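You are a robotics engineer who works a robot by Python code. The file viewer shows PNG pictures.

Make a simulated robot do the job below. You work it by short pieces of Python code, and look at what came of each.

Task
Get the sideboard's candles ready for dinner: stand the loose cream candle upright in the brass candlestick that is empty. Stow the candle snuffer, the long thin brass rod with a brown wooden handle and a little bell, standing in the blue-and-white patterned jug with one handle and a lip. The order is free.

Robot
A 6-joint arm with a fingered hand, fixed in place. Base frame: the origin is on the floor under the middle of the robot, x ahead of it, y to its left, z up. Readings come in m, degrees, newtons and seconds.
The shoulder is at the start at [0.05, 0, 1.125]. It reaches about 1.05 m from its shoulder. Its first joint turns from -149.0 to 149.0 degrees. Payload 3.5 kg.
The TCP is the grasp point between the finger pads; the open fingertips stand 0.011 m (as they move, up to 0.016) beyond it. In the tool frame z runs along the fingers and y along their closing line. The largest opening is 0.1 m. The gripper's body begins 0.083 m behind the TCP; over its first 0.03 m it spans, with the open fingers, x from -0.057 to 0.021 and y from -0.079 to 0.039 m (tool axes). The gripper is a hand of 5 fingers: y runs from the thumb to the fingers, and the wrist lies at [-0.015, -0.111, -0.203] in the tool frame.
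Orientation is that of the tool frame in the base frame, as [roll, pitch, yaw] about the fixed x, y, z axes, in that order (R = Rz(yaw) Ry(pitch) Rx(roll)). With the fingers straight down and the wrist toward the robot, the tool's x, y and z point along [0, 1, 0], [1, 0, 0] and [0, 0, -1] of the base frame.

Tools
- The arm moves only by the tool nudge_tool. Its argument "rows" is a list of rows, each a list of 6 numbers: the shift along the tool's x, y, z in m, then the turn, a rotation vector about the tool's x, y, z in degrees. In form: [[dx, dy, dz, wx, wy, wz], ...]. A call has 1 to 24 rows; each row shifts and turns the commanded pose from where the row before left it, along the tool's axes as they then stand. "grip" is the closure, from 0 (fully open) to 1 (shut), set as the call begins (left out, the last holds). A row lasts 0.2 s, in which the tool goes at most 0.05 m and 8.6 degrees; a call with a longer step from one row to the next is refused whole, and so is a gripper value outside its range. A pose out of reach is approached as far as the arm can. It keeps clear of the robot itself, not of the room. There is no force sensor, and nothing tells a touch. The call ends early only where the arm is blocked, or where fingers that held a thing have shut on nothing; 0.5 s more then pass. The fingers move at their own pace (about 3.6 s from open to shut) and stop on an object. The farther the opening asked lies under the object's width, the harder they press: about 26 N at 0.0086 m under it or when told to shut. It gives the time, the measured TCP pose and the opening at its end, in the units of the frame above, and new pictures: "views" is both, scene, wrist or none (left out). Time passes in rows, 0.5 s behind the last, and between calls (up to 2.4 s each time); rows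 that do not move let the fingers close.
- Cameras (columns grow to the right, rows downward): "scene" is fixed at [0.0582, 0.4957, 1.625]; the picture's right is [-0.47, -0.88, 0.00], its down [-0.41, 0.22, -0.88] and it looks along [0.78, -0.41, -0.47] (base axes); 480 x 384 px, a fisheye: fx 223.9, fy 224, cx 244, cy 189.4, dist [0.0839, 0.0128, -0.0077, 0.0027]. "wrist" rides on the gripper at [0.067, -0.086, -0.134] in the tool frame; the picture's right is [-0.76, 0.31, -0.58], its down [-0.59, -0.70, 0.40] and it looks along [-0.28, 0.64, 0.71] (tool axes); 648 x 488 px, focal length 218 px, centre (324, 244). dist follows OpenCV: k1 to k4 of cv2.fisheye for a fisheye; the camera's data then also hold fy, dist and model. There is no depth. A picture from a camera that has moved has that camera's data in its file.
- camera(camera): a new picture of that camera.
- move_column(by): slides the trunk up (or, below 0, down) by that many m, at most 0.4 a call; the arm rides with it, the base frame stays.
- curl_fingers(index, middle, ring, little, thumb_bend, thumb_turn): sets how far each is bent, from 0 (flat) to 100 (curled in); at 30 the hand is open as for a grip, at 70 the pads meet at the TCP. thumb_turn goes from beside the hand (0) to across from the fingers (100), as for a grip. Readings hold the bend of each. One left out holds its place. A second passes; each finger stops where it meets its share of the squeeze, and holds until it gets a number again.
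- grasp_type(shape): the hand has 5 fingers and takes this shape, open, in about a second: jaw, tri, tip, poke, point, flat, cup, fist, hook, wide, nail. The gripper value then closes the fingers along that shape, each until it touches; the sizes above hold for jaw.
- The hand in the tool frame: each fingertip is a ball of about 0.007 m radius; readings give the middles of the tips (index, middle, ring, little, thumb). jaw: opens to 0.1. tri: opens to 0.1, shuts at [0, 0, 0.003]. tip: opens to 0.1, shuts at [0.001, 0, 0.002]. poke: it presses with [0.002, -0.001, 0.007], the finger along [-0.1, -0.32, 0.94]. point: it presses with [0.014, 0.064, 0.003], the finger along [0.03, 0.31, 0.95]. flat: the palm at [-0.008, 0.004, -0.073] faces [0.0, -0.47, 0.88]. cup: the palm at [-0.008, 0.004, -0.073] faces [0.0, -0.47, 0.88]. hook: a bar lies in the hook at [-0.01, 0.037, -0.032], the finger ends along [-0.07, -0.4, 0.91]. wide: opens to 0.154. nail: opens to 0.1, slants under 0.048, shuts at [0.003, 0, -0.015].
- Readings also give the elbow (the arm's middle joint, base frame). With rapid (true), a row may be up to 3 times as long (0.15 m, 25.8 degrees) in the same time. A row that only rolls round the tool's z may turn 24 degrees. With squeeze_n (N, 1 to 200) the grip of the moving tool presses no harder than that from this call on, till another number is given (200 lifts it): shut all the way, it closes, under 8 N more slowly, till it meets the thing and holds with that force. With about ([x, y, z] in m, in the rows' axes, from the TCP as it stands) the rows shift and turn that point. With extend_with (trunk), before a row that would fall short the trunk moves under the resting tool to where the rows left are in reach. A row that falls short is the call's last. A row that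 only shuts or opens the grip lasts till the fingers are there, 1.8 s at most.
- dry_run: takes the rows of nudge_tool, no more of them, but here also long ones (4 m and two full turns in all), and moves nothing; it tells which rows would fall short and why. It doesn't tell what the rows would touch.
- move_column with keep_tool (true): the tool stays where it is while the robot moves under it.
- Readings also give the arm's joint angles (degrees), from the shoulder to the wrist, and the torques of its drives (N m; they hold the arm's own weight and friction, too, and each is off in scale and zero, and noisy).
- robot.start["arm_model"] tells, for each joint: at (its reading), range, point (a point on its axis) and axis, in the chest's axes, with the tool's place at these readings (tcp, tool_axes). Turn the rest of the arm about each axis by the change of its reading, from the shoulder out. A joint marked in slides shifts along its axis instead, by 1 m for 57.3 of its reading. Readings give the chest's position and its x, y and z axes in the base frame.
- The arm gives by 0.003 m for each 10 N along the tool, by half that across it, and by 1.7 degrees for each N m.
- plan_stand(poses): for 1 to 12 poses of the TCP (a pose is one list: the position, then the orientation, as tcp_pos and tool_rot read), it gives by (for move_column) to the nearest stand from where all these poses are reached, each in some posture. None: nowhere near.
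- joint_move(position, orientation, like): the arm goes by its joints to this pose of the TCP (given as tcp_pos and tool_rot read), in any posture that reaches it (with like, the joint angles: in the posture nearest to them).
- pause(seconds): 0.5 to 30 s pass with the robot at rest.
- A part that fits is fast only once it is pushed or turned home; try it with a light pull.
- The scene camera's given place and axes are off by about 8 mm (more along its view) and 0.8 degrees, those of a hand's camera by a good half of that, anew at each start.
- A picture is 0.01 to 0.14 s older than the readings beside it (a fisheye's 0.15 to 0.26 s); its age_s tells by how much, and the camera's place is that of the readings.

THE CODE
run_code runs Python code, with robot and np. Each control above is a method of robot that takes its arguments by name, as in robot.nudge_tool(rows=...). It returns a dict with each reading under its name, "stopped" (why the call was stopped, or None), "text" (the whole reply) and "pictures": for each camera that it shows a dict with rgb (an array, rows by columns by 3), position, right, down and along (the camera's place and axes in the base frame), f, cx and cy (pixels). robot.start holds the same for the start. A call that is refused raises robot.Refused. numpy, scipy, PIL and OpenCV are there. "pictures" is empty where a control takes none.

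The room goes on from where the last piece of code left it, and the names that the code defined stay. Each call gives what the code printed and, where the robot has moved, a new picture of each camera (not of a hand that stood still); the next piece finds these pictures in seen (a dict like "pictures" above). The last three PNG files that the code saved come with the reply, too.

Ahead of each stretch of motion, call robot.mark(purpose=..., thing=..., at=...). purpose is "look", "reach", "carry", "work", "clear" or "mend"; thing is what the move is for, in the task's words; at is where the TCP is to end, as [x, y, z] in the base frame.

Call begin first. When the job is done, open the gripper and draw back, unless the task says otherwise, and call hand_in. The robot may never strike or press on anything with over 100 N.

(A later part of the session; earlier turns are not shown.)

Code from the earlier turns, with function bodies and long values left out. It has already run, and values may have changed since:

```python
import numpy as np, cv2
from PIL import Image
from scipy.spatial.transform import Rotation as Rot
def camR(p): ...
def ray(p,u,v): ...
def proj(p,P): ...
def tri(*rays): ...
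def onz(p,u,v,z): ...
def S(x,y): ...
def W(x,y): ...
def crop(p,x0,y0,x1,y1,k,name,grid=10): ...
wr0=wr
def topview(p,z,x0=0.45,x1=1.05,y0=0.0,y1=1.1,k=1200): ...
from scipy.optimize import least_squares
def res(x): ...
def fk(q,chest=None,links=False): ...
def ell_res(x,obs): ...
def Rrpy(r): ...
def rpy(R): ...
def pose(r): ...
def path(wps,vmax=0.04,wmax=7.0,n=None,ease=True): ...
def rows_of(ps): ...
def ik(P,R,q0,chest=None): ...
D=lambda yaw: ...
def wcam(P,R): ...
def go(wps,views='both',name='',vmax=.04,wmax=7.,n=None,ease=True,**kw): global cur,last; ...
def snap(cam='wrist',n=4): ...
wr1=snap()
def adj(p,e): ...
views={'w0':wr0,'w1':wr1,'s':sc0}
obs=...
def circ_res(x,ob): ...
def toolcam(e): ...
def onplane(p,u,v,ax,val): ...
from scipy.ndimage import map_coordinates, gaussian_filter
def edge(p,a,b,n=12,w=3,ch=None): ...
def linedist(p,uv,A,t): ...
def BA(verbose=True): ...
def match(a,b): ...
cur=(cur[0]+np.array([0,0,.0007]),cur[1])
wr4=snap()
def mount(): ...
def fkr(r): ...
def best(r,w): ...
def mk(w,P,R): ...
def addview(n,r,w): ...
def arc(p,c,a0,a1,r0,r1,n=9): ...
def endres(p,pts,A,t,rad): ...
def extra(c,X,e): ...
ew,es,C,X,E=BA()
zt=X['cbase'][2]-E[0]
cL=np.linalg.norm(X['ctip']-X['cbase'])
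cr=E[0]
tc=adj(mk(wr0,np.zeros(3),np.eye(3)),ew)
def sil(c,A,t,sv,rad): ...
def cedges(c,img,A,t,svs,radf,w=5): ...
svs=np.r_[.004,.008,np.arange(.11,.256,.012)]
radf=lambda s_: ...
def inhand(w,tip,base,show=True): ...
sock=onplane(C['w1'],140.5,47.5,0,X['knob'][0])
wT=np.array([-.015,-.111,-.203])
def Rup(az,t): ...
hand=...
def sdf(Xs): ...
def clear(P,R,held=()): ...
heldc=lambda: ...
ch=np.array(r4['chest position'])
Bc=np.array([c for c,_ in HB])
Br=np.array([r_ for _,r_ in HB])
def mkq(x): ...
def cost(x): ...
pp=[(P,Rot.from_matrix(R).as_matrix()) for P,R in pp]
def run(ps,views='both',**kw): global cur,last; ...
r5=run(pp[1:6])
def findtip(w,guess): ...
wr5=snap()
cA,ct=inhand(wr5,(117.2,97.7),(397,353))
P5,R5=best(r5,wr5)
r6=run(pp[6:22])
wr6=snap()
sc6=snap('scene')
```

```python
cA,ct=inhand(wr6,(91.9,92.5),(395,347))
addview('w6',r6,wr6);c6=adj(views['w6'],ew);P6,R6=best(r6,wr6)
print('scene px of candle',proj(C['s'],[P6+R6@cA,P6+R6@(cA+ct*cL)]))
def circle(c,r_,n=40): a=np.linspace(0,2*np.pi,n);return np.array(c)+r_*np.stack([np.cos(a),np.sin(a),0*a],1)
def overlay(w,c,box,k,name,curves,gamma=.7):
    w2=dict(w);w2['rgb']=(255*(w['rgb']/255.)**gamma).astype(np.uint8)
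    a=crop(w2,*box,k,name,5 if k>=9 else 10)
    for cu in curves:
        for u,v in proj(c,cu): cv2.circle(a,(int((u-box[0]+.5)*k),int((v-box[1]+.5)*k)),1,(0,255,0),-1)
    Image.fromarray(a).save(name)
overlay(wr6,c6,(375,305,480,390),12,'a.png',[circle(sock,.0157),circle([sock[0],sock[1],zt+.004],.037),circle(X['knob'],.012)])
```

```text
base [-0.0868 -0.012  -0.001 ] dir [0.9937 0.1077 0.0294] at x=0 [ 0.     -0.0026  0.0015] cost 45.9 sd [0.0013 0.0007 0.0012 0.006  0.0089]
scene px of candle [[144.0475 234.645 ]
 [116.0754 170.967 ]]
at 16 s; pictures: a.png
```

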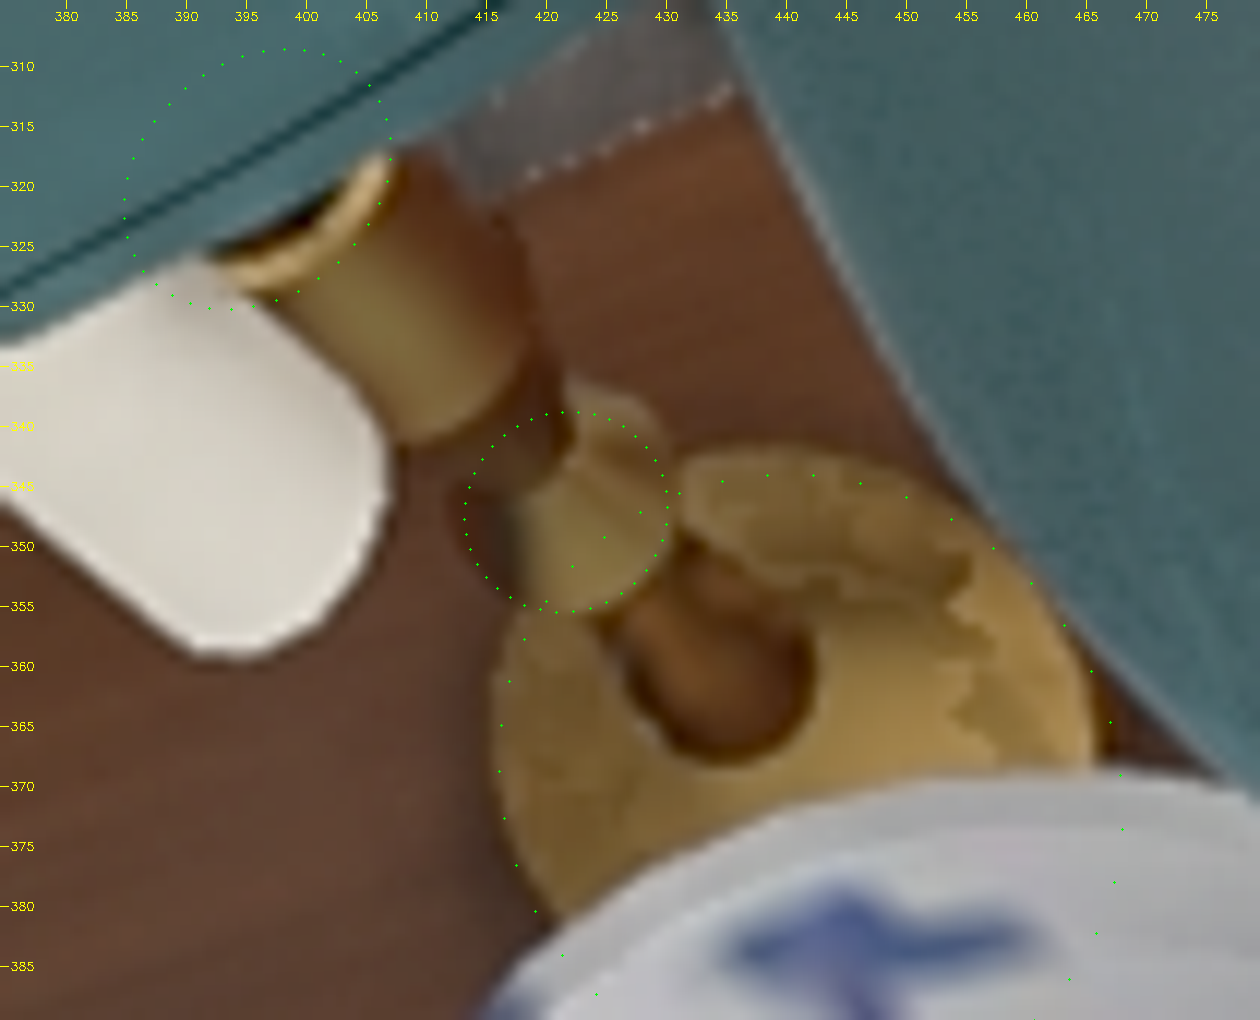

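```python
def inhand(w,tip,base,s0=.0893,sd0=.0006):
    o,d=ray(tc,*base);A=o+d*(-.0885-o[0])/d[0];o,d=ray(tc,*tip);T=o+d*(.1845-o[0])/d[0];t=(T-A)/np.linalg.norm(T-A)
    for it,ww in enumerate((3,1.8)):
        ee=cedges(tc,w['rgb'],A,t,np.r_[.005,.01,.015,.02,svs[2:]],radf,ww)
        ar=arc(w,proj(tc,A)[0],-15,95,7,14)
        def res(x):
            t=np.array([1,x[3],x[4]]);t/=np.linalg.norm(t);k=-x[0]/t[0];M=x[:3]+t*k
            return np.r_[[(linedist(tc,uv,x[:3],t)-radf(sv))/.0003 for sv,uv in ee],endres(tc,ar,x[:3],t,cr)/.0006,(proj(tc,x[:3]+t*cL)[0]-tip)/.5,(k-s0)/sd0,(M[1]+.0023)/.0004,(M[2]-.0018)/.0004]
        f=least_squares(res,np.r_[A,t[1:]/t[0]],loss='cauchy',f_scale=2,x_scale=[.001]*3+[.01]*2);A=f.x[:3];t=np.array([1,*f.x[3:]]);t/=np.linalg.norm(t)
    print('base',A,'dir',t,'at x=0',A-t*A[0]/t[0],'cost',round(f.cost,1))
    return A,t
cA,ct=inhand(wr6,(91.9,92.5),(395,347))
Rh=Rup(40,ct);Ph=sock+np.array([0,0,.032])-Rh@cA
qh=ik(Ph,Rh,[-30,88,0,17,-10,8,100],ch);q6=ik(*cur,r6['joint angles'],ch);print(q6,qh)
uu=np.cumsum([.4,.8,1,1,1,.8,.4]);uu/=uu[-1]
ps=[fk(q6+(qh-q6)*u,ch) for u in uu];ps=[(P,Rot.from_matrix(R).as_matrix()) for P,R in ps]
for P,R in ps: print(P,clear(P,R,heldc()))
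dr=robot.dry_run(rows=rows_of([cur]+ps))['text'];print(dr)
assert 'every row is in reach' in dr
robot.mark(purpose='carry',thing='loose cream candle',at=[.888,.541,1.077])
r7=run(ps);wr7=snap();sc7=snap('scene')
addview('w7',r7,wr7);c7=adj(views['w7'],ew);print(findtip(wr7,None))
overlay(wr7,c7,(370,315,485,435),10,'a.png',[circle(sock,.0157),circle([sock[0],sock[1],zt+.004],.037),circle(X['knob'],.012)])
crop(sc7,100,150,220,290,8,'b.png');crop(wr7,60,60,160,140,9,'c.png',5);
```

```text
base [-0.0886 -0.0112  0.0004] dir [0.9949 0.0992 0.0174] at x=0 [ 0.     -0.0023  0.002 ] cost 23.6
[-33.9173  93.4576   0.      13.0364 -27.9925  -8.4868 109.803 ] [-30.6837  88.6486   0.      16.5704  -7.0926   5.6132  93.1527]
[0.8219 0.5411 1.1592] {'hand': [('shade', 0.074), ('wall', 0.104)], 'held': [('jug', 0.061), ('stick', 0.073)]}
[0.8315 0.5435 1.1552] {'hand': [('shade', 0.068), ('wall', 0.093)], 'held': [('jug', 0.058), ('stick', 0.063)]}
[0.8439 0.5453 1.1506] {'hand': [('shade', 0.061), ('wall', 0.08)], 'held': [('stick', 0.05), ('jug', 0.057)]}
[0.857  0.5455 1.1461] {'hand': [('shade', 0.054), ('wall', 0.067)], 'held': [('stick', 0.04), ('jug', 0.06)]}
[0.8707 0.5443 1.1416] {'hand': [('shade', 0.048), ('wall', 0.053)], 'held': [('stick', 0.032), ('jug', 0.065)]}
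[0.882  0.5422 1.1379] {'hand': [('wall', 0.042), ('shade', 0.046)], 'held': [('stick', 0.028), ('wall', 0.057)]}
[0.8879 0.5408 1.136 ] {'hand': [('wall', 0.036), ('shade', 0.045)], 'held': [('stick', 0.026), ('wall', 0.053)]}
every row is in reach
fingertips at the last pose, as now bent (base frame): [[0.899, 0.54, 1.143], [0.9, 0.541, 1.127], [0.899, 0.537, 1.11], [0.894, 0.526, 1.094], [0.873, 0.55, 1.134]]
stopped None t 18.4 pos [0.8874 0.5418 1.1353] err [-0.0005  0.001  -0.0007] rot err [-0.06  0.3  -0.14] open 0.0113
q [-30.7, 88.7, 0.0, 16.6, -6.7, 5.3, 92.9] tq [0.43, 22.4, -0.88, -0.06, 0.1, 1.45, -0.04] chest [0.0001, 0.0015, 1.1244]
bend [67.0, 67.0, 69.0, 70.0, 63.0, 100.0] tips [[0.0076, 0.0123, 0.0033], [-0.012, 0.0099, 0.0038], [-0.0287, 0.0085, -0.001], [-0.0429, 0.0081, -0.0115], [0.0018, -0.0188, 0.0026]]
((67.7, 11.7), 0.7361020445823669)
at 18 s; pictures: scene, wrist, a.png, b.png, c.png
```

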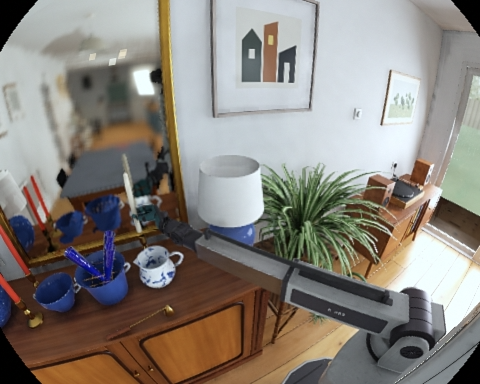

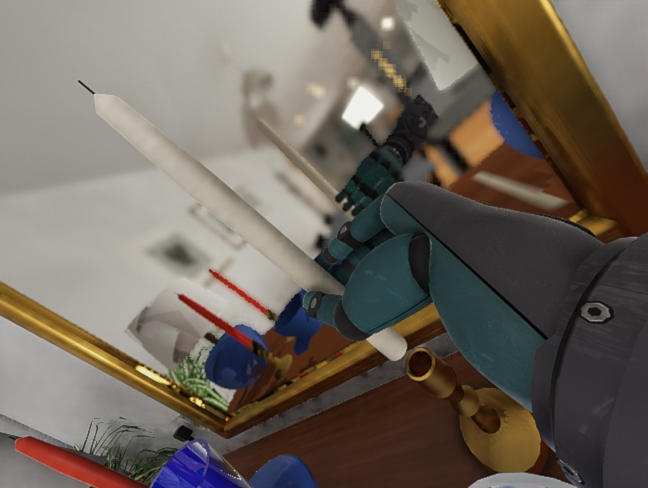

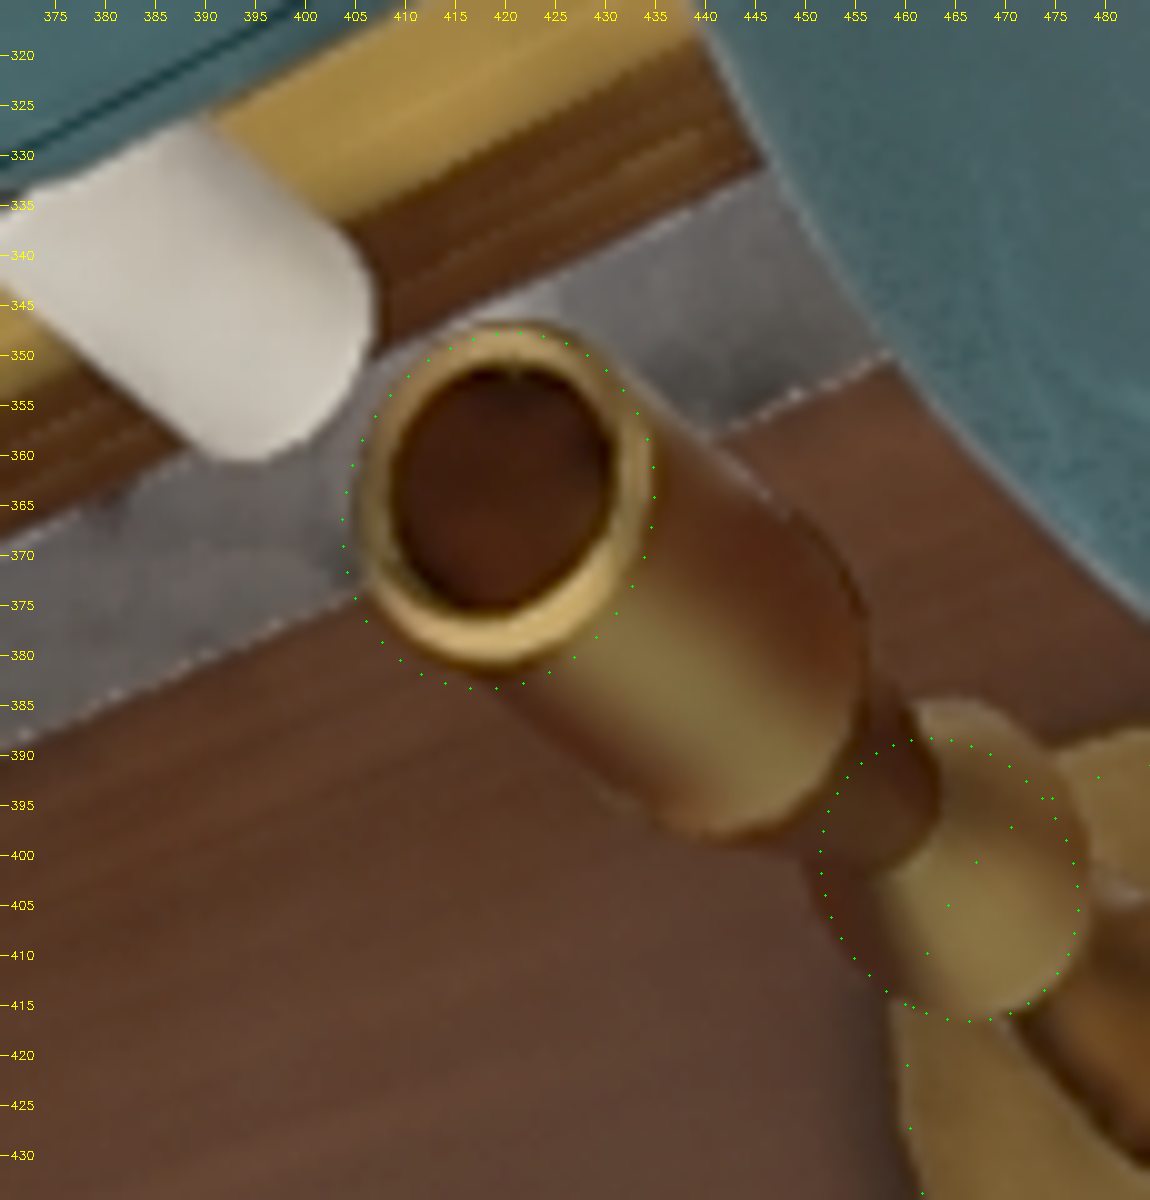

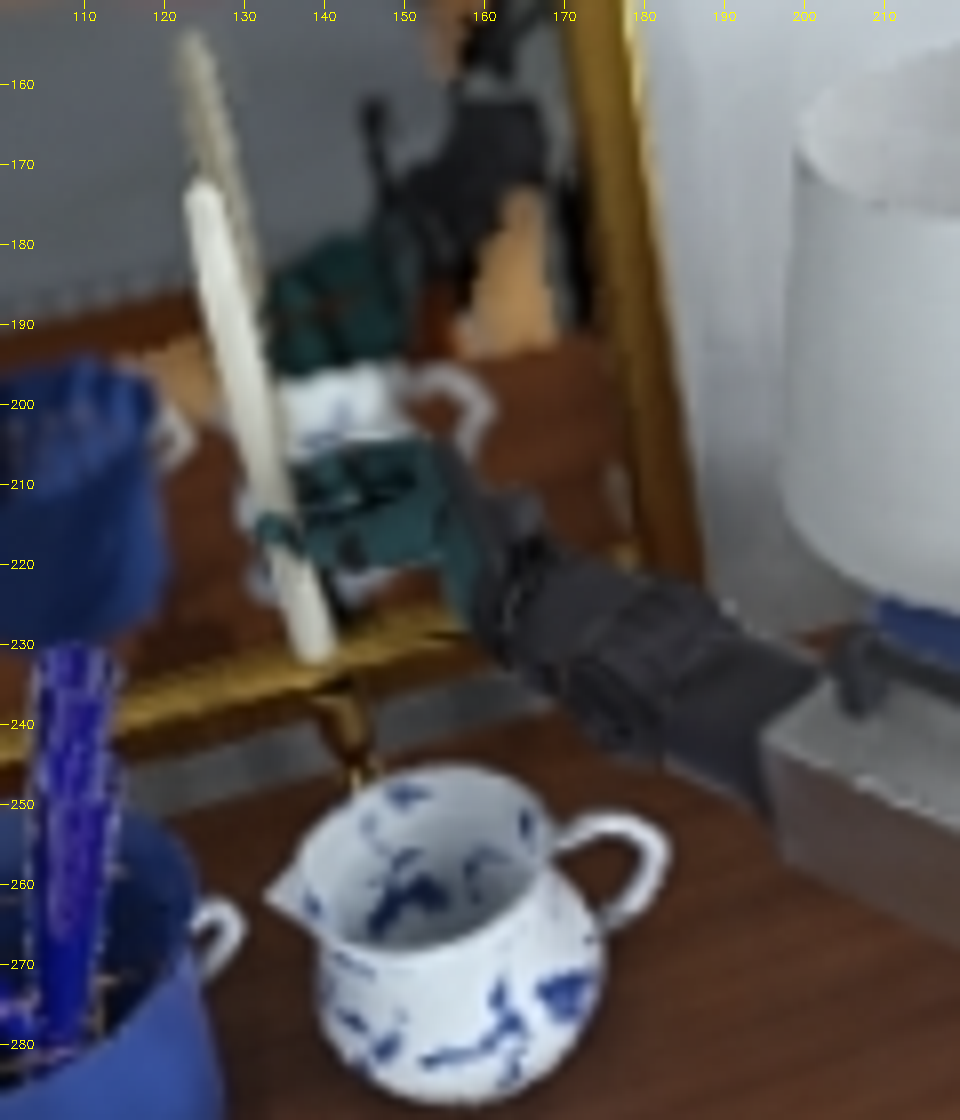

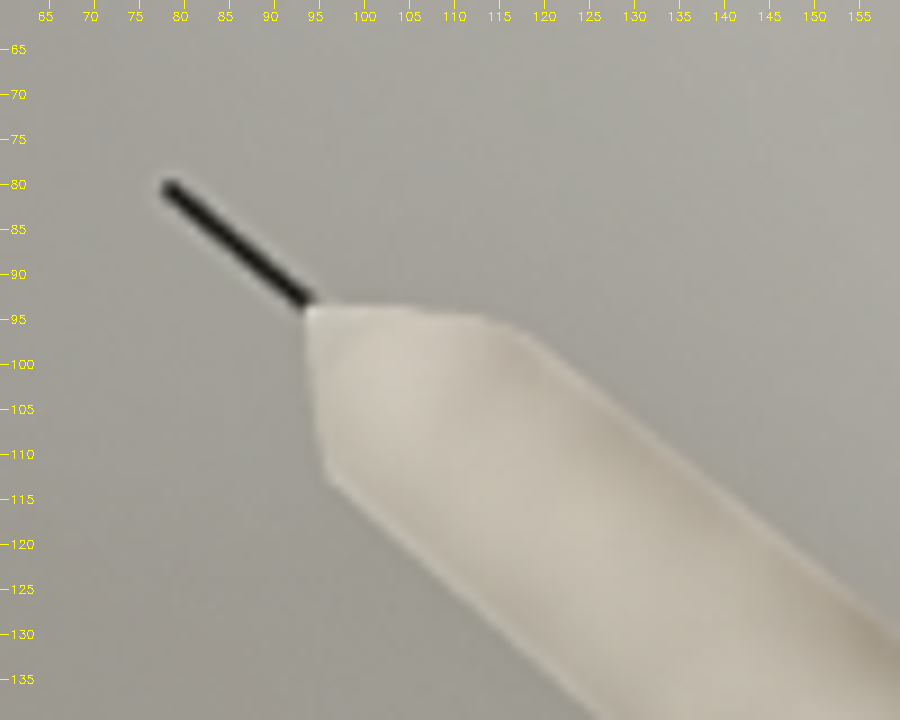

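```python
def ring(p,c,C0,r0,r1,angs,sign=1,ch=(.4,.5,.1)):
    g=gaussian_filter(p['rgb'].astype(float)@np.array(ch),.4);out=[]
    for a in np.radians(angs):
        ss=np.linspace(r0,r1,80);uv=proj(c,C0+ss[:,None]*np.array([np.cos(a),np.sin(a),0]));pr=map_coordinates(g,[uv[:,1],uv[:,0]],order=3)
        out.append(tuple(uv[np.argmax(sign*np.gradient(pr))]))
    return out
s7=onz(c7,419.8,363.7,sock[2])
in7=ring(wr7,c7,s7,.008,.0135,np.arange(0,360,20))
in1=ring(wr1,C['w1'],np.array([.8866,.5432,sock[2]]),.007,.014,np.arange(0,360,30))
in6=[(393,326.0),(397,325.3),(400,323.8),(402.6,321.3)]
for c_,pts in((c7,in7),(C['w1'],in1)):
    f=least_squares(lambda x:circ_res([x[0],x[1],sock[2],x[2]],[(c_,pts)]),[.886,.543,.015]);print(f.x,np.abs(f.fun).max())
ins={'w7':in7[::2],'w1':in1[::2],'w6':in6}
extra1=extra;E0=[.011,.525,0,.983,.072,.0113]
def extra(c,X,e):
    r=extra1(c,X,e)
    for v,pts in ins.items(): r+=list(np.array(circ_res([*X['sock'],e[5]],[(c[v],pts)]))/(.001 if v=='w1' else .0005))
    return r
obs['jspot']['w6']=(445,383.5)
ew,es,C,X,E=BA();zt=X['cbase'][2]-E[0];cL=np.linalg.norm(X['ctip']-X['cbase']);cr=E[0]
tc=adj(mk(wr0,np.zeros(3),np.eye(3)),ew);sock=X['sock']
cA,ct=inhand(wr7,(93.9,93.6),(395,348))
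R7=camR(C['w7'])@camR(tc).T;P7=C['w7']['position']-R7@tc['position']
print('tool',P7,cur[0],'base',P7+R7@cA,'dir',R7@ct,'base-sock',P7+R7@cA-sock)
print('scene px of candle',proj(C['s'],[P7+R7@cA,P7+R7@(cA+ct*cL)]))
```

```text
[0.8877 0.5426 0.0117] 0.0011194148640730518
[0.8864 0.5433 0.0111] 0.0008318223745305466
cost 102.58921820420133 wrist [-0.0012  0.0027 -0.0009 -0.0072  0.0076 -0.001 ] sd [0.0007 0.0008 0.0007 0.0027 0.0022 0.0021] 
scene [ 0.0011 -0.0016  0.0009 -0.0082  0.0154 -0.0025] 
extra [ 0.011   0.5244 -0.0014  0.9833  0.0738  0.0095] [0.0001 0.0013 0.0033 0.0017 0.0027 0.0002]
cbase [0.591  0.3047 0.8951] [0.0008 0.0006 0.0008] {'w0': (-0.2, 0.6), 'w1': (-0.2, -0.1), 's': (-0.0, 0.1)}
ctip [0.8657 0.3046 0.8951] [0.001  0.0007 0.0009] {'w1': (0.4, 0.3), 's': (0.1, 0.5), 'w2': (-0.0, -0.3), 'w3': (0.2, -0.1)}
lip [0.751  0.5987 1.0065] [0.0059 0.0037 0.0062] {'w1': (0.0, -0.0), 's': (0.0, 0.0)}
sock [0.8538 0.5346 1.0377] [0.0028 0.0011 0.0023] {'w1': (-0.1, 0.1), 's': (1.4, 0.2)}
knob [0.8886 0.5427 0.9468] [0.0019 0.0013 0.002 ] {'w0': (-0.2, 0.4), 's': (-0.3, -0.0), 'w1': (0.2, -0.3)}
mirror [0.9541 0.3175 0.9512] [0.0328 0.0093 0.0233] {'w1': (0.0, -0.1), 's': (0.1, 0.1)}
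corner [0.5267 0.0743 0.8835] [0.0011 0.0011 0.0021] {'w0': (-0.1, 0.0), 's': (-0.0, -0.4)}
belltop [0.5636 0.5235 0.9257] [0.0013 0.0014 0.0052] {'w1': (0.1, 0.1), 's': (-0.5, -0.0)}
jspot [0.811  0.5214 0.9946] [0.0013 0.0009 0.0015] {'w1': (0.3, -0.0), 's': (-0.2, -0.0), 'w0': (0.6, -0.4), 'w6': (-0.2, 0.7)}
base [-0.0888 -0.0128  0.0008] dir [0.9941 0.1072 0.014 ] at x=0 [ 0.     -0.0032  0.0021] cost 22.7
tool [0.8805 0.5497 1.125 ] [0.8879 0.5408 1.136 ] base [0.8771 0.5533 1.0354] dir [ 0.013  -0.0048  0.9999] base-sock [ 0.0233  0.0187 -0.0023]
scene px of candle [[138.1406 233.8196]
 [122.2046 174.2553]]
at 18 s; pictures: none, as the robot has not moved
```

```python
obs['sock']['w7']=tuple(proj(c7,[.8877,.5426,1.0148])[0])
ew,es,C,X,E=BA();zt=X['cbase'][2]-E[0];cL=np.linalg.norm(X['ctip']-X['cbase']);cr=E[0]
tc=adj(mk(wr0,np.zeros(3),np.eye(3)),ew);sock=X['sock']
for w_,a_,b_ in((wr4,(94.7,90.7),(395,347)),(wr5,(117.2,97.7),(397,353))): inhand(w_,a_,b_,sd0=.003)
cA,ct=inhand(wr7,(93.9,93.6),(395,348))
R7=camR(C['w7'])@camR(tc).T;P7=C['w7']['position']-R7@tc['position']
print('tool',P7,cur[0],'base',P7+R7@cA,'dir',R7@ct,'base-sock',P7+R7@cA-sock)
print('scene px of candle',proj(C['s'],[P7+R7@cA,P7+R7@(cA+ct*cL)]))
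B=P7+R7@cA
overlay(wr7,C['w7'],(375,325,450,395),16,'a.png',[circle(sock,E[5]),circle(B,cr)])
```

```text
cost 16.869671634587682 wrist [-0.0005  0.0031  0.0001 -0.0069  0.0059 -0.0026] sd [0.0007 0.0007 0.0006 0.0025 0.0021 0.0017] 
scene [ 0.0014 -0.0017 -0.0007 -0.0078  0.0145 -0.0049] 
extra [ 0.011   0.5246 -0.003   0.9826  0.0729  0.0116] [0.0001 0.0013 0.003  0.0016 0.0025 0.0002]
cbase [0.5906 0.3043 0.8948] [0.0008 0.0006 0.0008] {'w0': (-0.1, 0.5), 'w1': (-0.2, 0.0), 's': (0.0, 0.1)}
ctip [0.8648 0.3047 0.8949] [0.0009 0.0006 0.0009] {'w1': (0.4, 0.4), 's': (0.2, 0.6), 'w2': (-0.0, -0.2), 'w3': (0.1, -0.2)}
lip [0.7532 0.6    1.0032] [0.0057 0.0036 0.0061] {'w1': (0.0, -0.0), 's': (0.0, 0.1)}
sock [0.8878 0.5431 1.0145] [0.0022 0.0011 0.0022] {'w1': (-0.0, 0.1), 's': (0.0, -0.0), 'w7': (-0.0, 0.1)}
knob [0.887  0.5424 0.9469] [0.0017 0.0012 0.0019] {'w0': (-0.2, 0.4), 's': (-0.0, -0.1), 'w1': (0.1, -0.3)}
mirror [0.9511 0.3184 0.9524] [0.0334 0.0094 0.0237] {'w1': (0.0, -0.1), 's': (0.2, 0.2)}
corner [0.5268 0.0737 0.8833] [0.0011 0.0011 0.0021] {'w0': (-0.0, 0.1), 's': (-0.1, -0.3)}
belltop [0.5634 0.5232 0.9237] [0.0012 0.0014 0.0052] {'w1': (0.1, 0.1), 's': (-0.3, -0.0)}
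jspot [0.809  0.5209 0.9946] [0.001  0.0009 0.0015] {'w1': (0.2, 0.5), 's': (0.1, 0.0), 'w0': (0.2, -0.3), 'w6': (-0.3, 0.1)}
base [-0.0884 -0.0121  0.0008] dir [0.9939 0.1098 0.0107] at x=0 [ 0.     -0.0023  0.0018] cost 1.5
base [-0.0879 -0.0173 -0.0024] dir [0.9842 0.1709 0.0463] at x=0 [ 0.     -0.002   0.0017] cost 1.3
base [-0.0888 -0.0125  0.0007] dir [0.9941 0.1073 0.0171] at x=0 [ 0.     -0.0029  0.0023] cost 23.6
tool [0.8879 0.5413 1.1347] [0.8879 0.5408 1.136 ] base [0.8851 0.5447 1.0452] dir [ 0.0118 -0.0025  0.9999] base-sock [-0.0027  0.0017  0.0306]
scene px of candle [[139.5396 230.2144]
 [124.1269 170.6442]]
at 18 s; pictures: a.png
```

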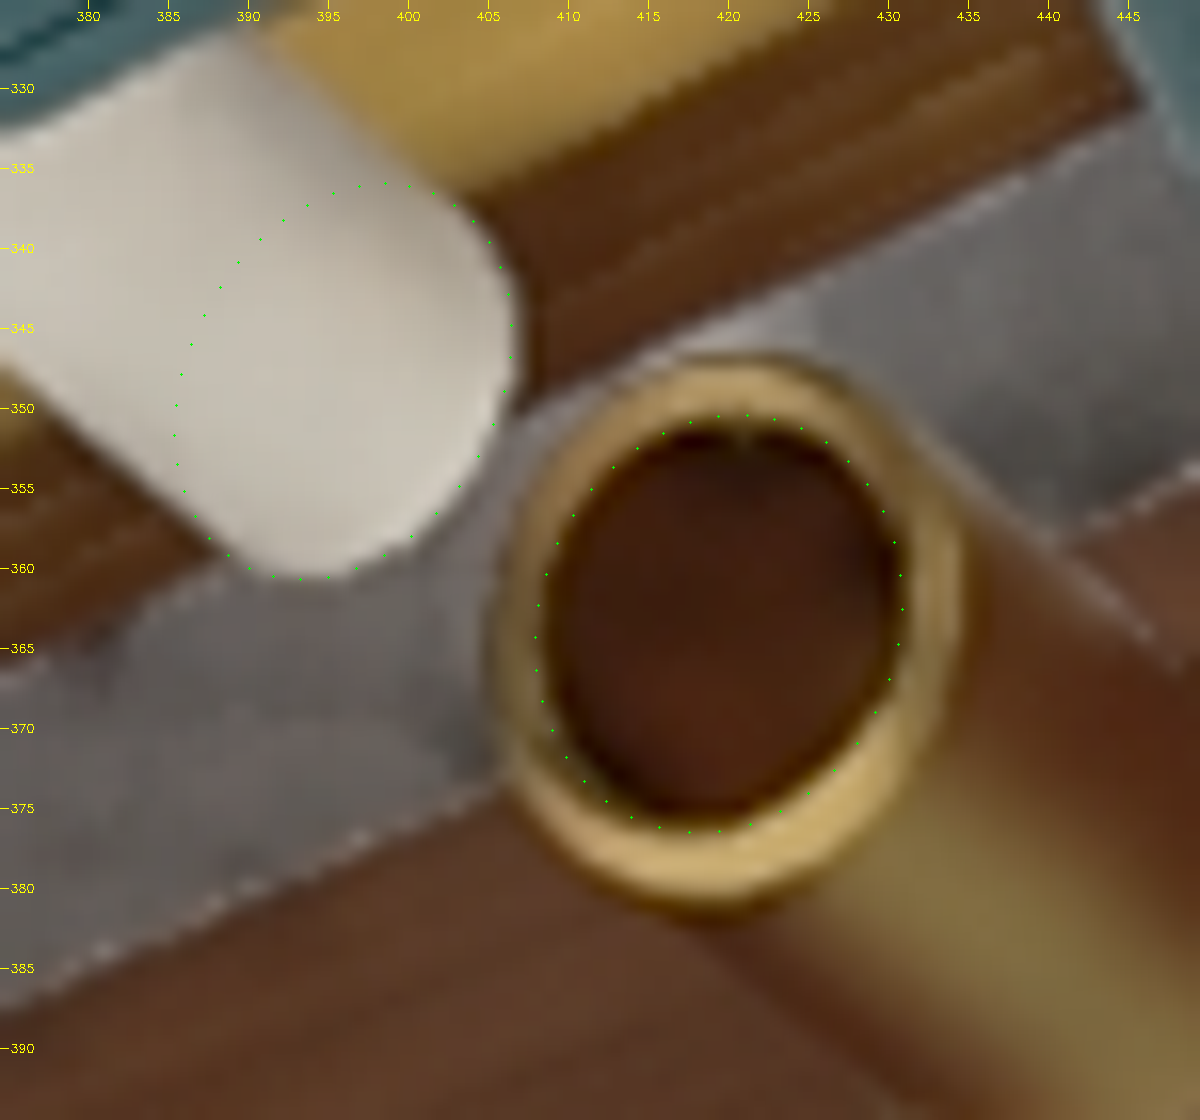

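```python
ax=np.array([.887,.5424])
cu=[circle([*ax,zt+.003],.0375,60),circle([*ax,.9469],.0125),circle([*ax,.985],.0148),circle([*ax,1.0155],.015),circle([*ax,zt+.012],.011)]
overlay(wr7,C['w7'],(400,340,550,480),8,'a.png',cu)
overlay(wr0,C['w0'],(40,0,115,95),12,'b.png',cu)
overlay(wr1,C['w1'],(115,30,170,105),14,'c.png',cu)
```

```text
at 18 s; pictures: a.png, b.png, c.png
```

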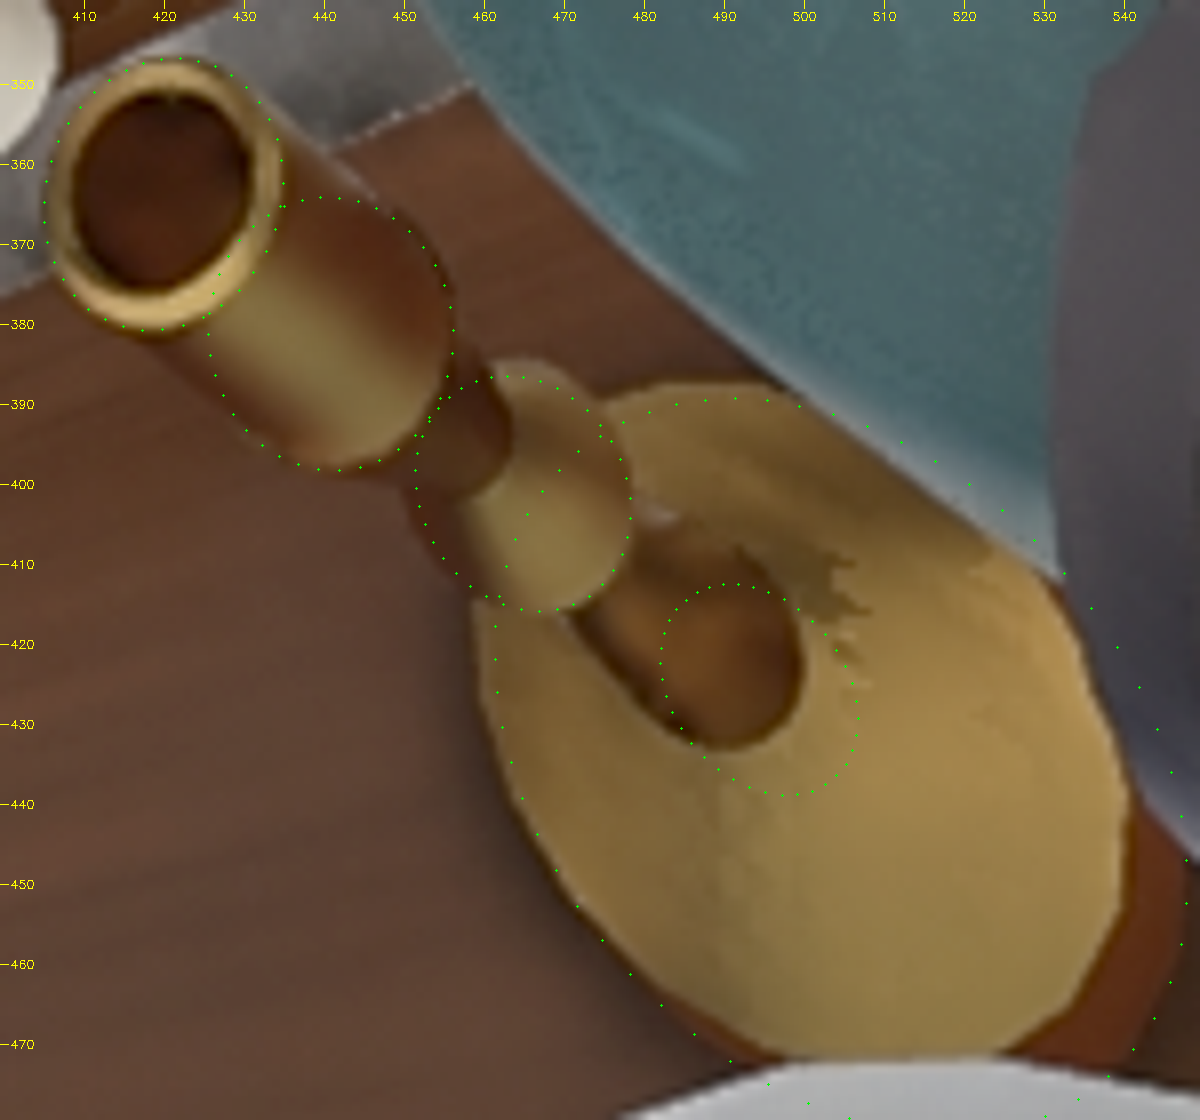

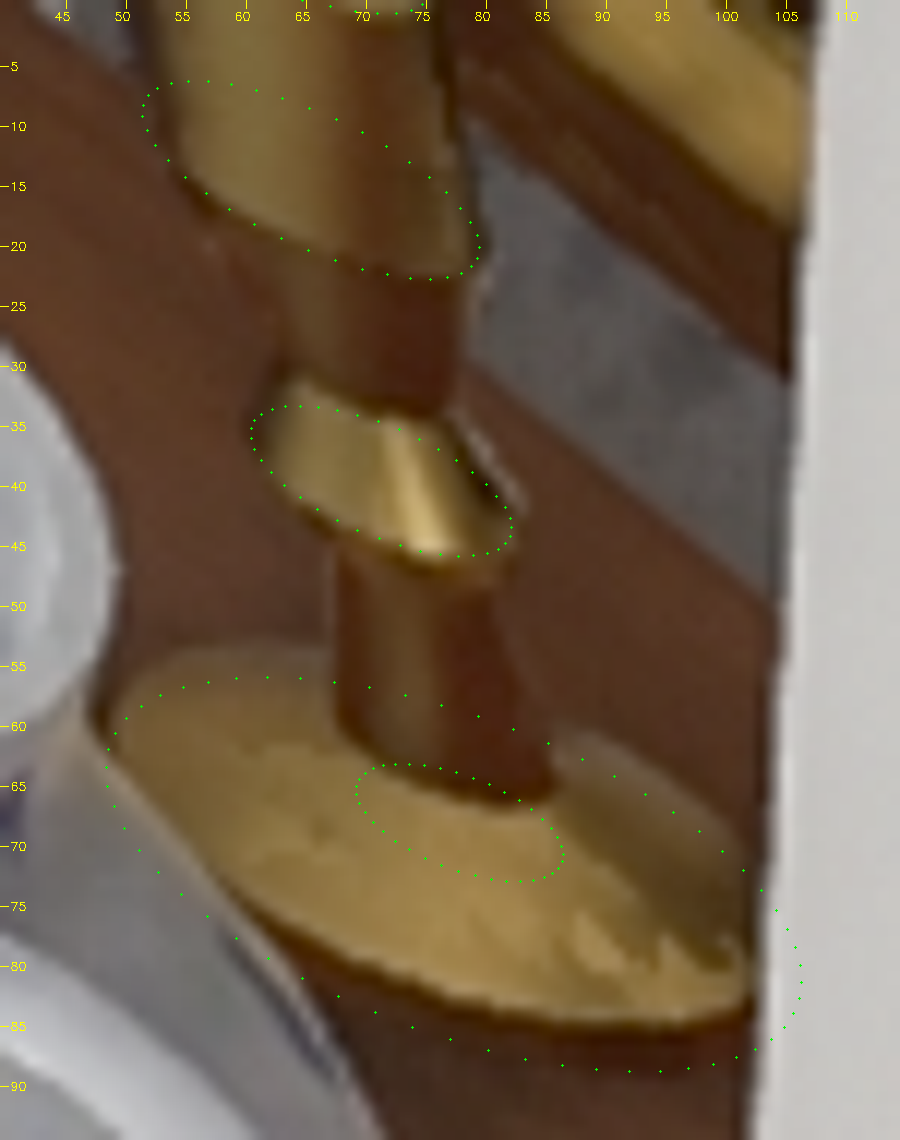

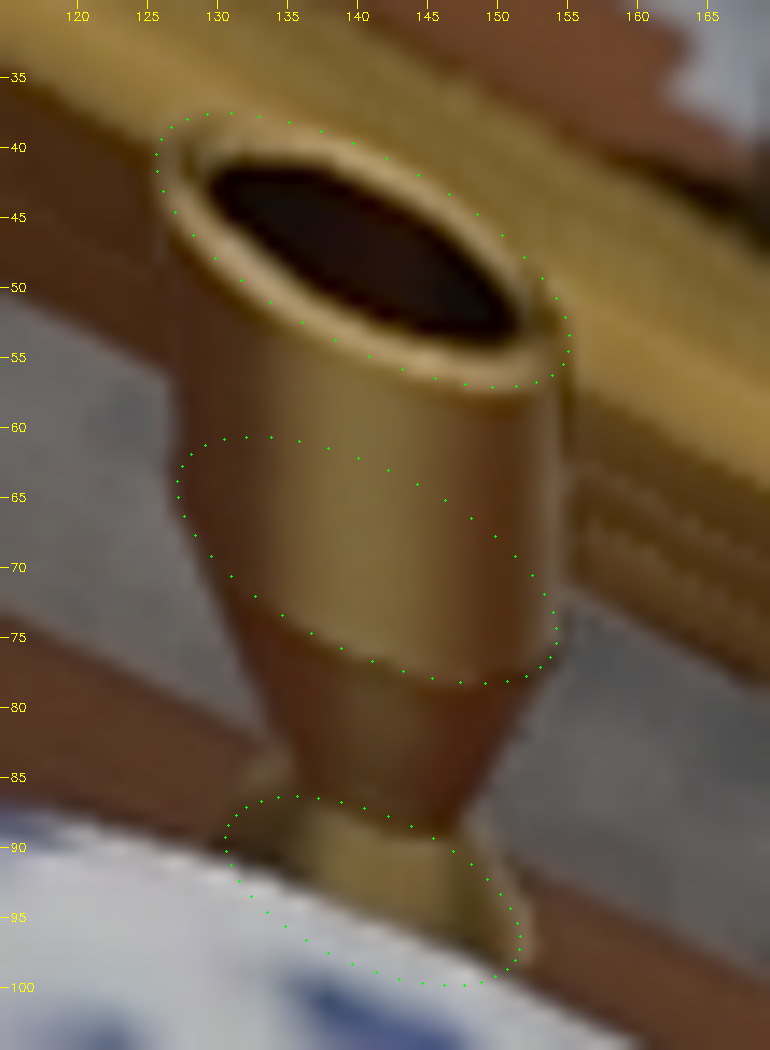

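```python
cupl={'w7':[(437,397.2),(443,397.8),(450,394.3),(455,387),(456.3,380)],'w6':[(408.5,341.6),(413,340.5),(417,337.3),(419,332)],'w1':[(134,73.5),(140,76.5),(146,78.2),(150,78.2)],'w0':[(57,16.3),(63,19.6),(70,22.1),(75,22.7)]}
foot={'w7':[(459,418),(460,430),(465,443),(473,455),(484,465),(530,468),(537,459),(540.3,448),(540.3,438),(480,388),(490,387)],'w6':[(415.6,362),(416.3,371),(420,379),(436,341.7),(445,341.8),(452,345),(463,356),(465.7,365)],'w0':[(49,59),(52,55),(59,53),(65,53.3),(88,60.7),(96,66),(62,76),(72,81),(84,84.3),(95,85),(101,83)]}
stem={'w7':[(484,431.5),(490,433),(496,430.5),(499.5,424)],'w6':[(430,366.5),(435,368.3),(440,366.3),(442.6,361)],'w0':[(70,62.5),(76,65.3),(82,66.6),(85.3,65)]}
fb={'w7':[(547.3,450),(545.8,461),(541,470)]}
extra2=extra;E0=[.011,.525,0,.983,.072,.0116,.985,.0148,.891,.037,.905,.011]
def extra(c,X,e):
    r=extra2(c,X,e)
    for ob,z,rad in((cupl,e[6],e[7]),(foot,e[8],e[9]),(stem,e[10],e[11]),(fb,X['cbase'][2]-e[0],e[9])):
        for v,pts in ob.items(): r+=list(np.array(circ_res([*X['sock'][:2],z,rad],[(c[v],pts)]))/(.0012 if v in('w0','w1') else .0007))
    return r+list((X['knob'][:2]-X['sock'][:2])/.001)
ew,es,C,X,E=BA(False);zt=X['cbase'][2]-E[0];cL=np.linalg.norm(X['ctip']-X['cbase']);cr=E[0]
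tc=adj(mk(wr0,np.zeros(3),np.eye(3)),ew);sock=X['sock'];print(sock,zt)
cA,ct=inhand(wr7,(93.9,93.6),(395,348))
R7=camR(C['w7'])@camR(tc).T;P7=C['w7']['position']-R7@tc['position']
print('tool',P7,cur[0],'base',P7+R7@cA,'dir',R7@ct,'base-sock',P7+R7@cA-sock)
```

```text
cost 24.674672415289066 wrist [-0.0006  0.0031 -0.0001 -0.0069  0.0062 -0.0018] sd [0.0006 0.0006 0.0006 0.0021 0.0018 0.0012] 
scene [ 0.0013 -0.0017 -0.0003 -0.0078  0.0147 -0.0042] 
extra [ 0.011   0.5246 -0.0024  0.9825  0.0734  0.0115  0.9856  0.0152  0.8944
  0.0359  0.91    0.0119] [0.0001 0.0012 0.0027 0.0016 0.0024 0.0002 0.0012 0.0007 0.0012 0.0002
 0.0015 0.0005]
[0.8866 0.5425 1.0157] 0.8839832981647882
base [-0.0888 -0.0126  0.0008] dir [0.9941 0.1072 0.0154] at x=0 [ 0.     -0.003   0.0022] cost 24.0
tool [0.8878 0.5413 1.1347] [0.8879 0.5408 1.136 ] base [0.8848 0.5448 1.0451] dir [ 0.0116 -0.0038  0.9999] base-sock [-0.0019  0.0023  0.0294]
at 18 s; pictures: none, as the robot has not moved
```

```python
t_=R7@ct;dR=Rot.from_rotvec(np.cross(t_,[0,0,1])).as_matrix()
Bc_=cur[0]+cur[1]@cA+(sock+np.array([0,0,.0045])-(P7+R7@cA))
Rn=dR@cur[1];Pn=Bc_-Rn@cA;print(Pn-cur[0])
robot.mark(purpose='carry',thing='loose cream candle',at=[.888,.540,1.078])
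r8=run(path([cur,(Pn,Rn)],n=4)[1:]);wr8=snap()
addview('w8',r8,wr8);c8=adj(views['w8'],ew);P8,R8=best(r8,wr8);print(P8+R8@cA-sock)
overlay(wr8,c8,(370,320,450,400),14,'a.png',[circle(sock,.015),circle([*sock[:2],E[6]],E[7])])
overlay(wr8,c8,(375,325,425,375),20,'b.png',[]);crop(wr8,60,60,160,140,9,'c.png',5);
```

```text
[ 0.0009 -0.002  -0.0249]
stopped None t 19.5 pos [0.8878 0.5401 1.1095] err [-0.0009  0.0013 -0.0016] rot err [-0.48 -0.1  -0.16] open 0.0113
q [-30.5, 86.7, 0.0, 16.6, -6.4, 7.8, 91.7] tq [0.73, 22.15, -0.89, -1.23, 0.0, 1.51, -0.06] chest [0.0001, 0.0015, 1.1244]
bend [67.0, 67.0, 69.0, 70.0, 63.0, 100.0] tips [[0.0076, 0.0123, 0.0033], [-0.012, 0.0099, 0.0038], [-0.0287, 0.0085, -0.001], [-0.0429, 0.0081, -0.0115], [0.0018, -0.0188, 0.0026]]
[ 0.0005 -0.0008  0.0043]
at 20 s; pictures: scene, wrist, a.png, b.png, c.png
```

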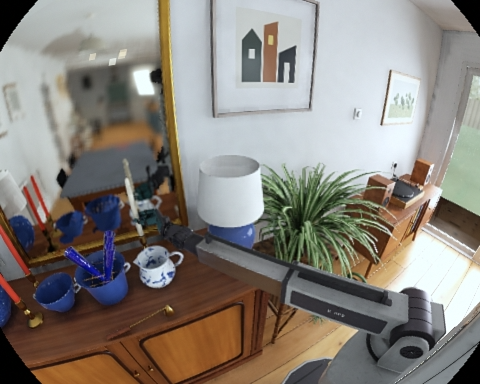

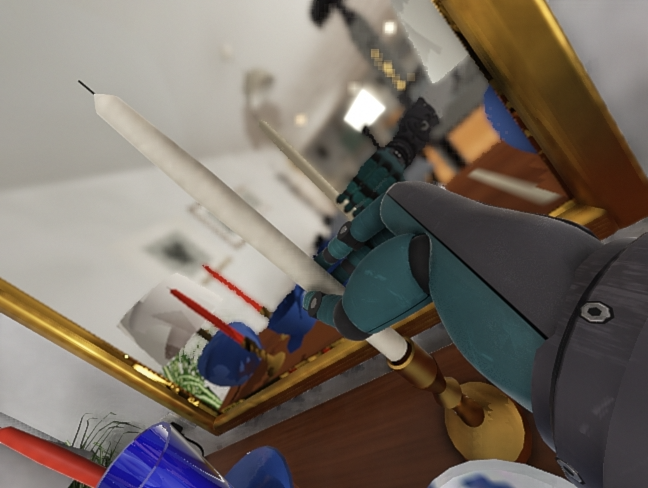

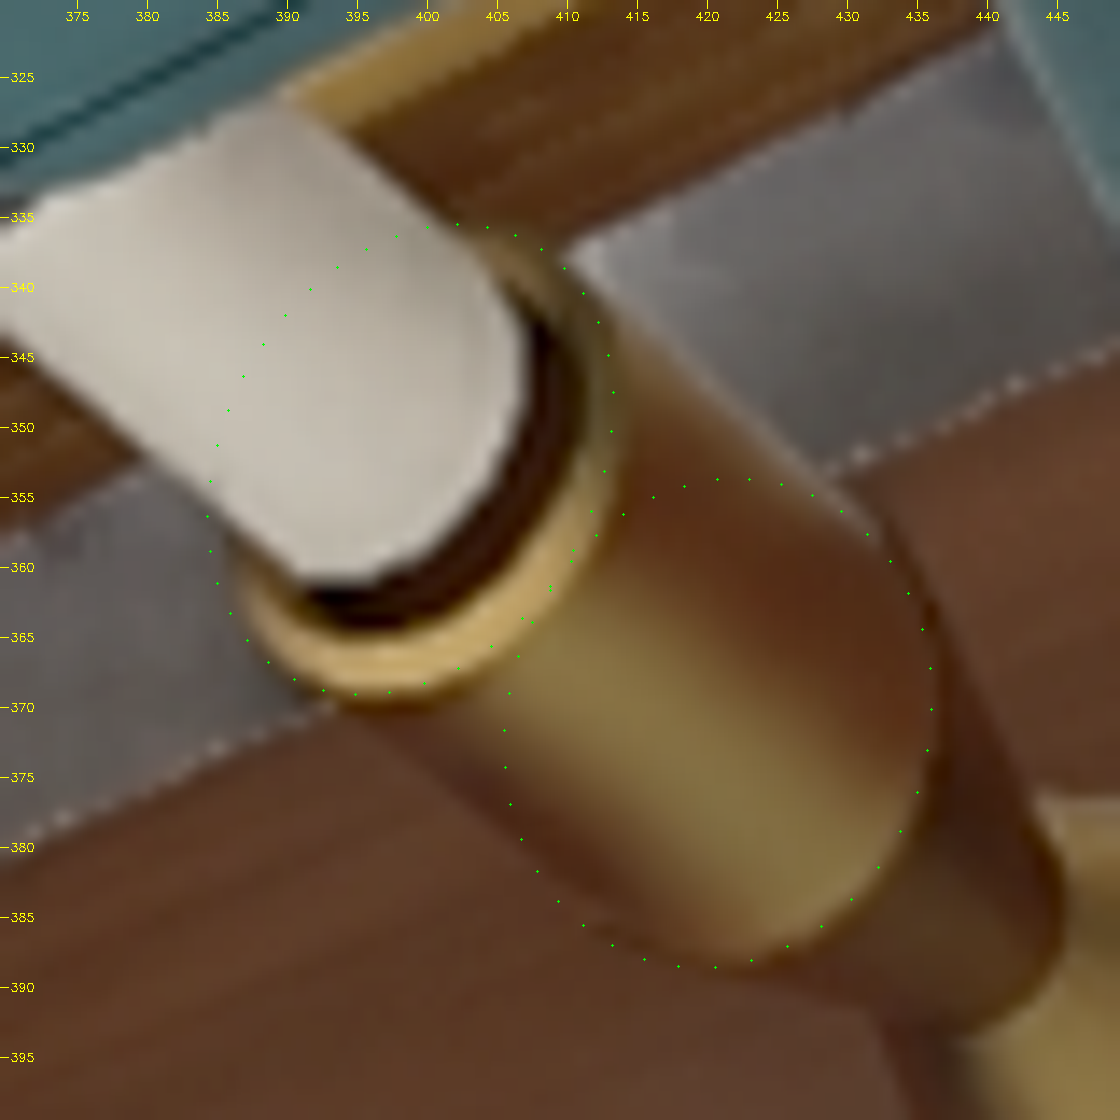

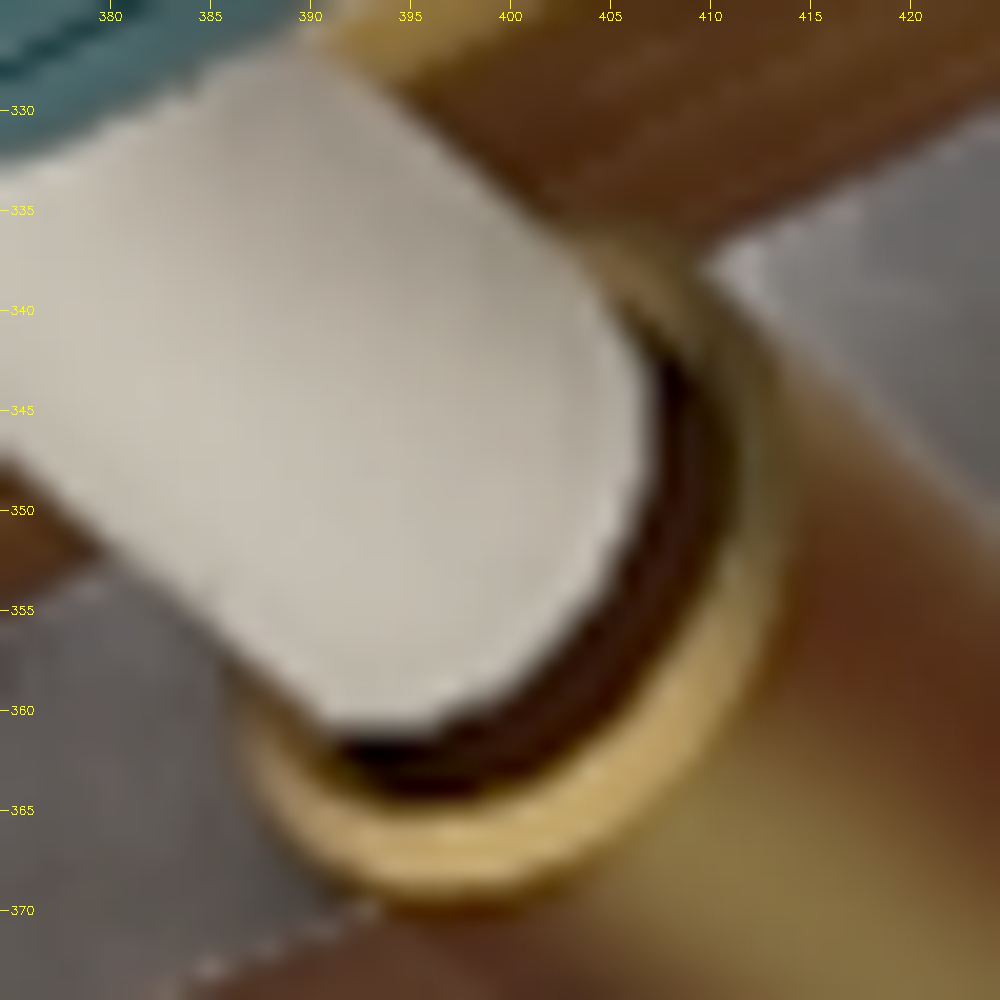

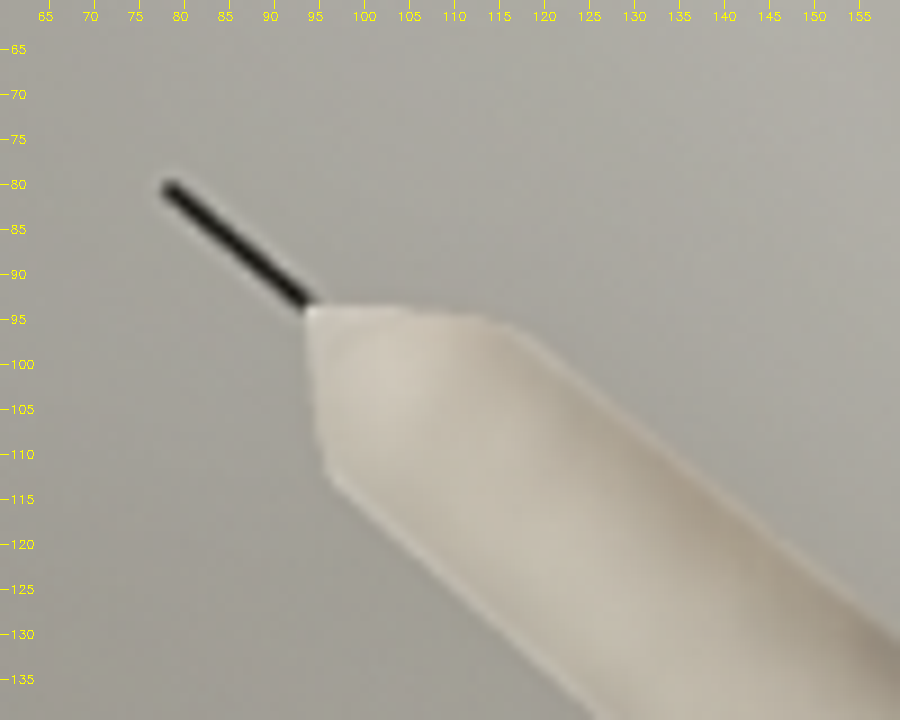

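```python
def wick(w):
    g=w['rgb'][40:140,30:160].astype(float).mean(2);m=np.clip(90-g,0,None);yy,xx=np.mgrid[40:140,30:160];return np.array([(m*xx).sum(),(m*yy).sum()])/m.sum()
def shift(d,n,**kw): return run([(cur[0]+np.array(d)*(i+1)/n,cur[1]) for i in range(n)],**kw)
robot.mark(purpose='work',thing='loose cream candle',at=[.8887,.5388,1.078])
r9=shift([0,0,-.010],3);wr9=snap();print(wick(wr8),wick(wr9))
addview('w9',r9,wr9);c9=adj(views['w9'],ew)
overlay(wr9,c9,(360,310,450,400),12,'a.png',[circle(sock,.015),circle([*sock[:2],E[6]],E[7])])
```

```text
stopped None t 20.4 pos [0.889  0.538  1.1043] err [ 0.0003 -0.0008  0.0032] rot err [-0.36 -0.14 -0.05] open 0.0112
q [-30.5, 86.2, 0.0, 16.7, -5.9, 8.6, 91.2] tq [-0.37, 13.83, -0.87, -1.29, -0.16, -0.18, -0.27] chest [-0.0009, 0.0004, 1.1248]
bend [67.0, 67.0, 69.0, 70.0, 63.0, 100.0] tips [[0.0076, 0.0123, 0.0033], [-0.0119, 0.0114, 0.004], [-0.0287, 0.0085, -0.001], [-0.0429, 0.0081, -0.0115], [0.0025, -0.017, 0.0029]]
[85.9472 86.9109] [89.622  87.7154]
at 20 s; pictures: scene, wrist, a.png
```

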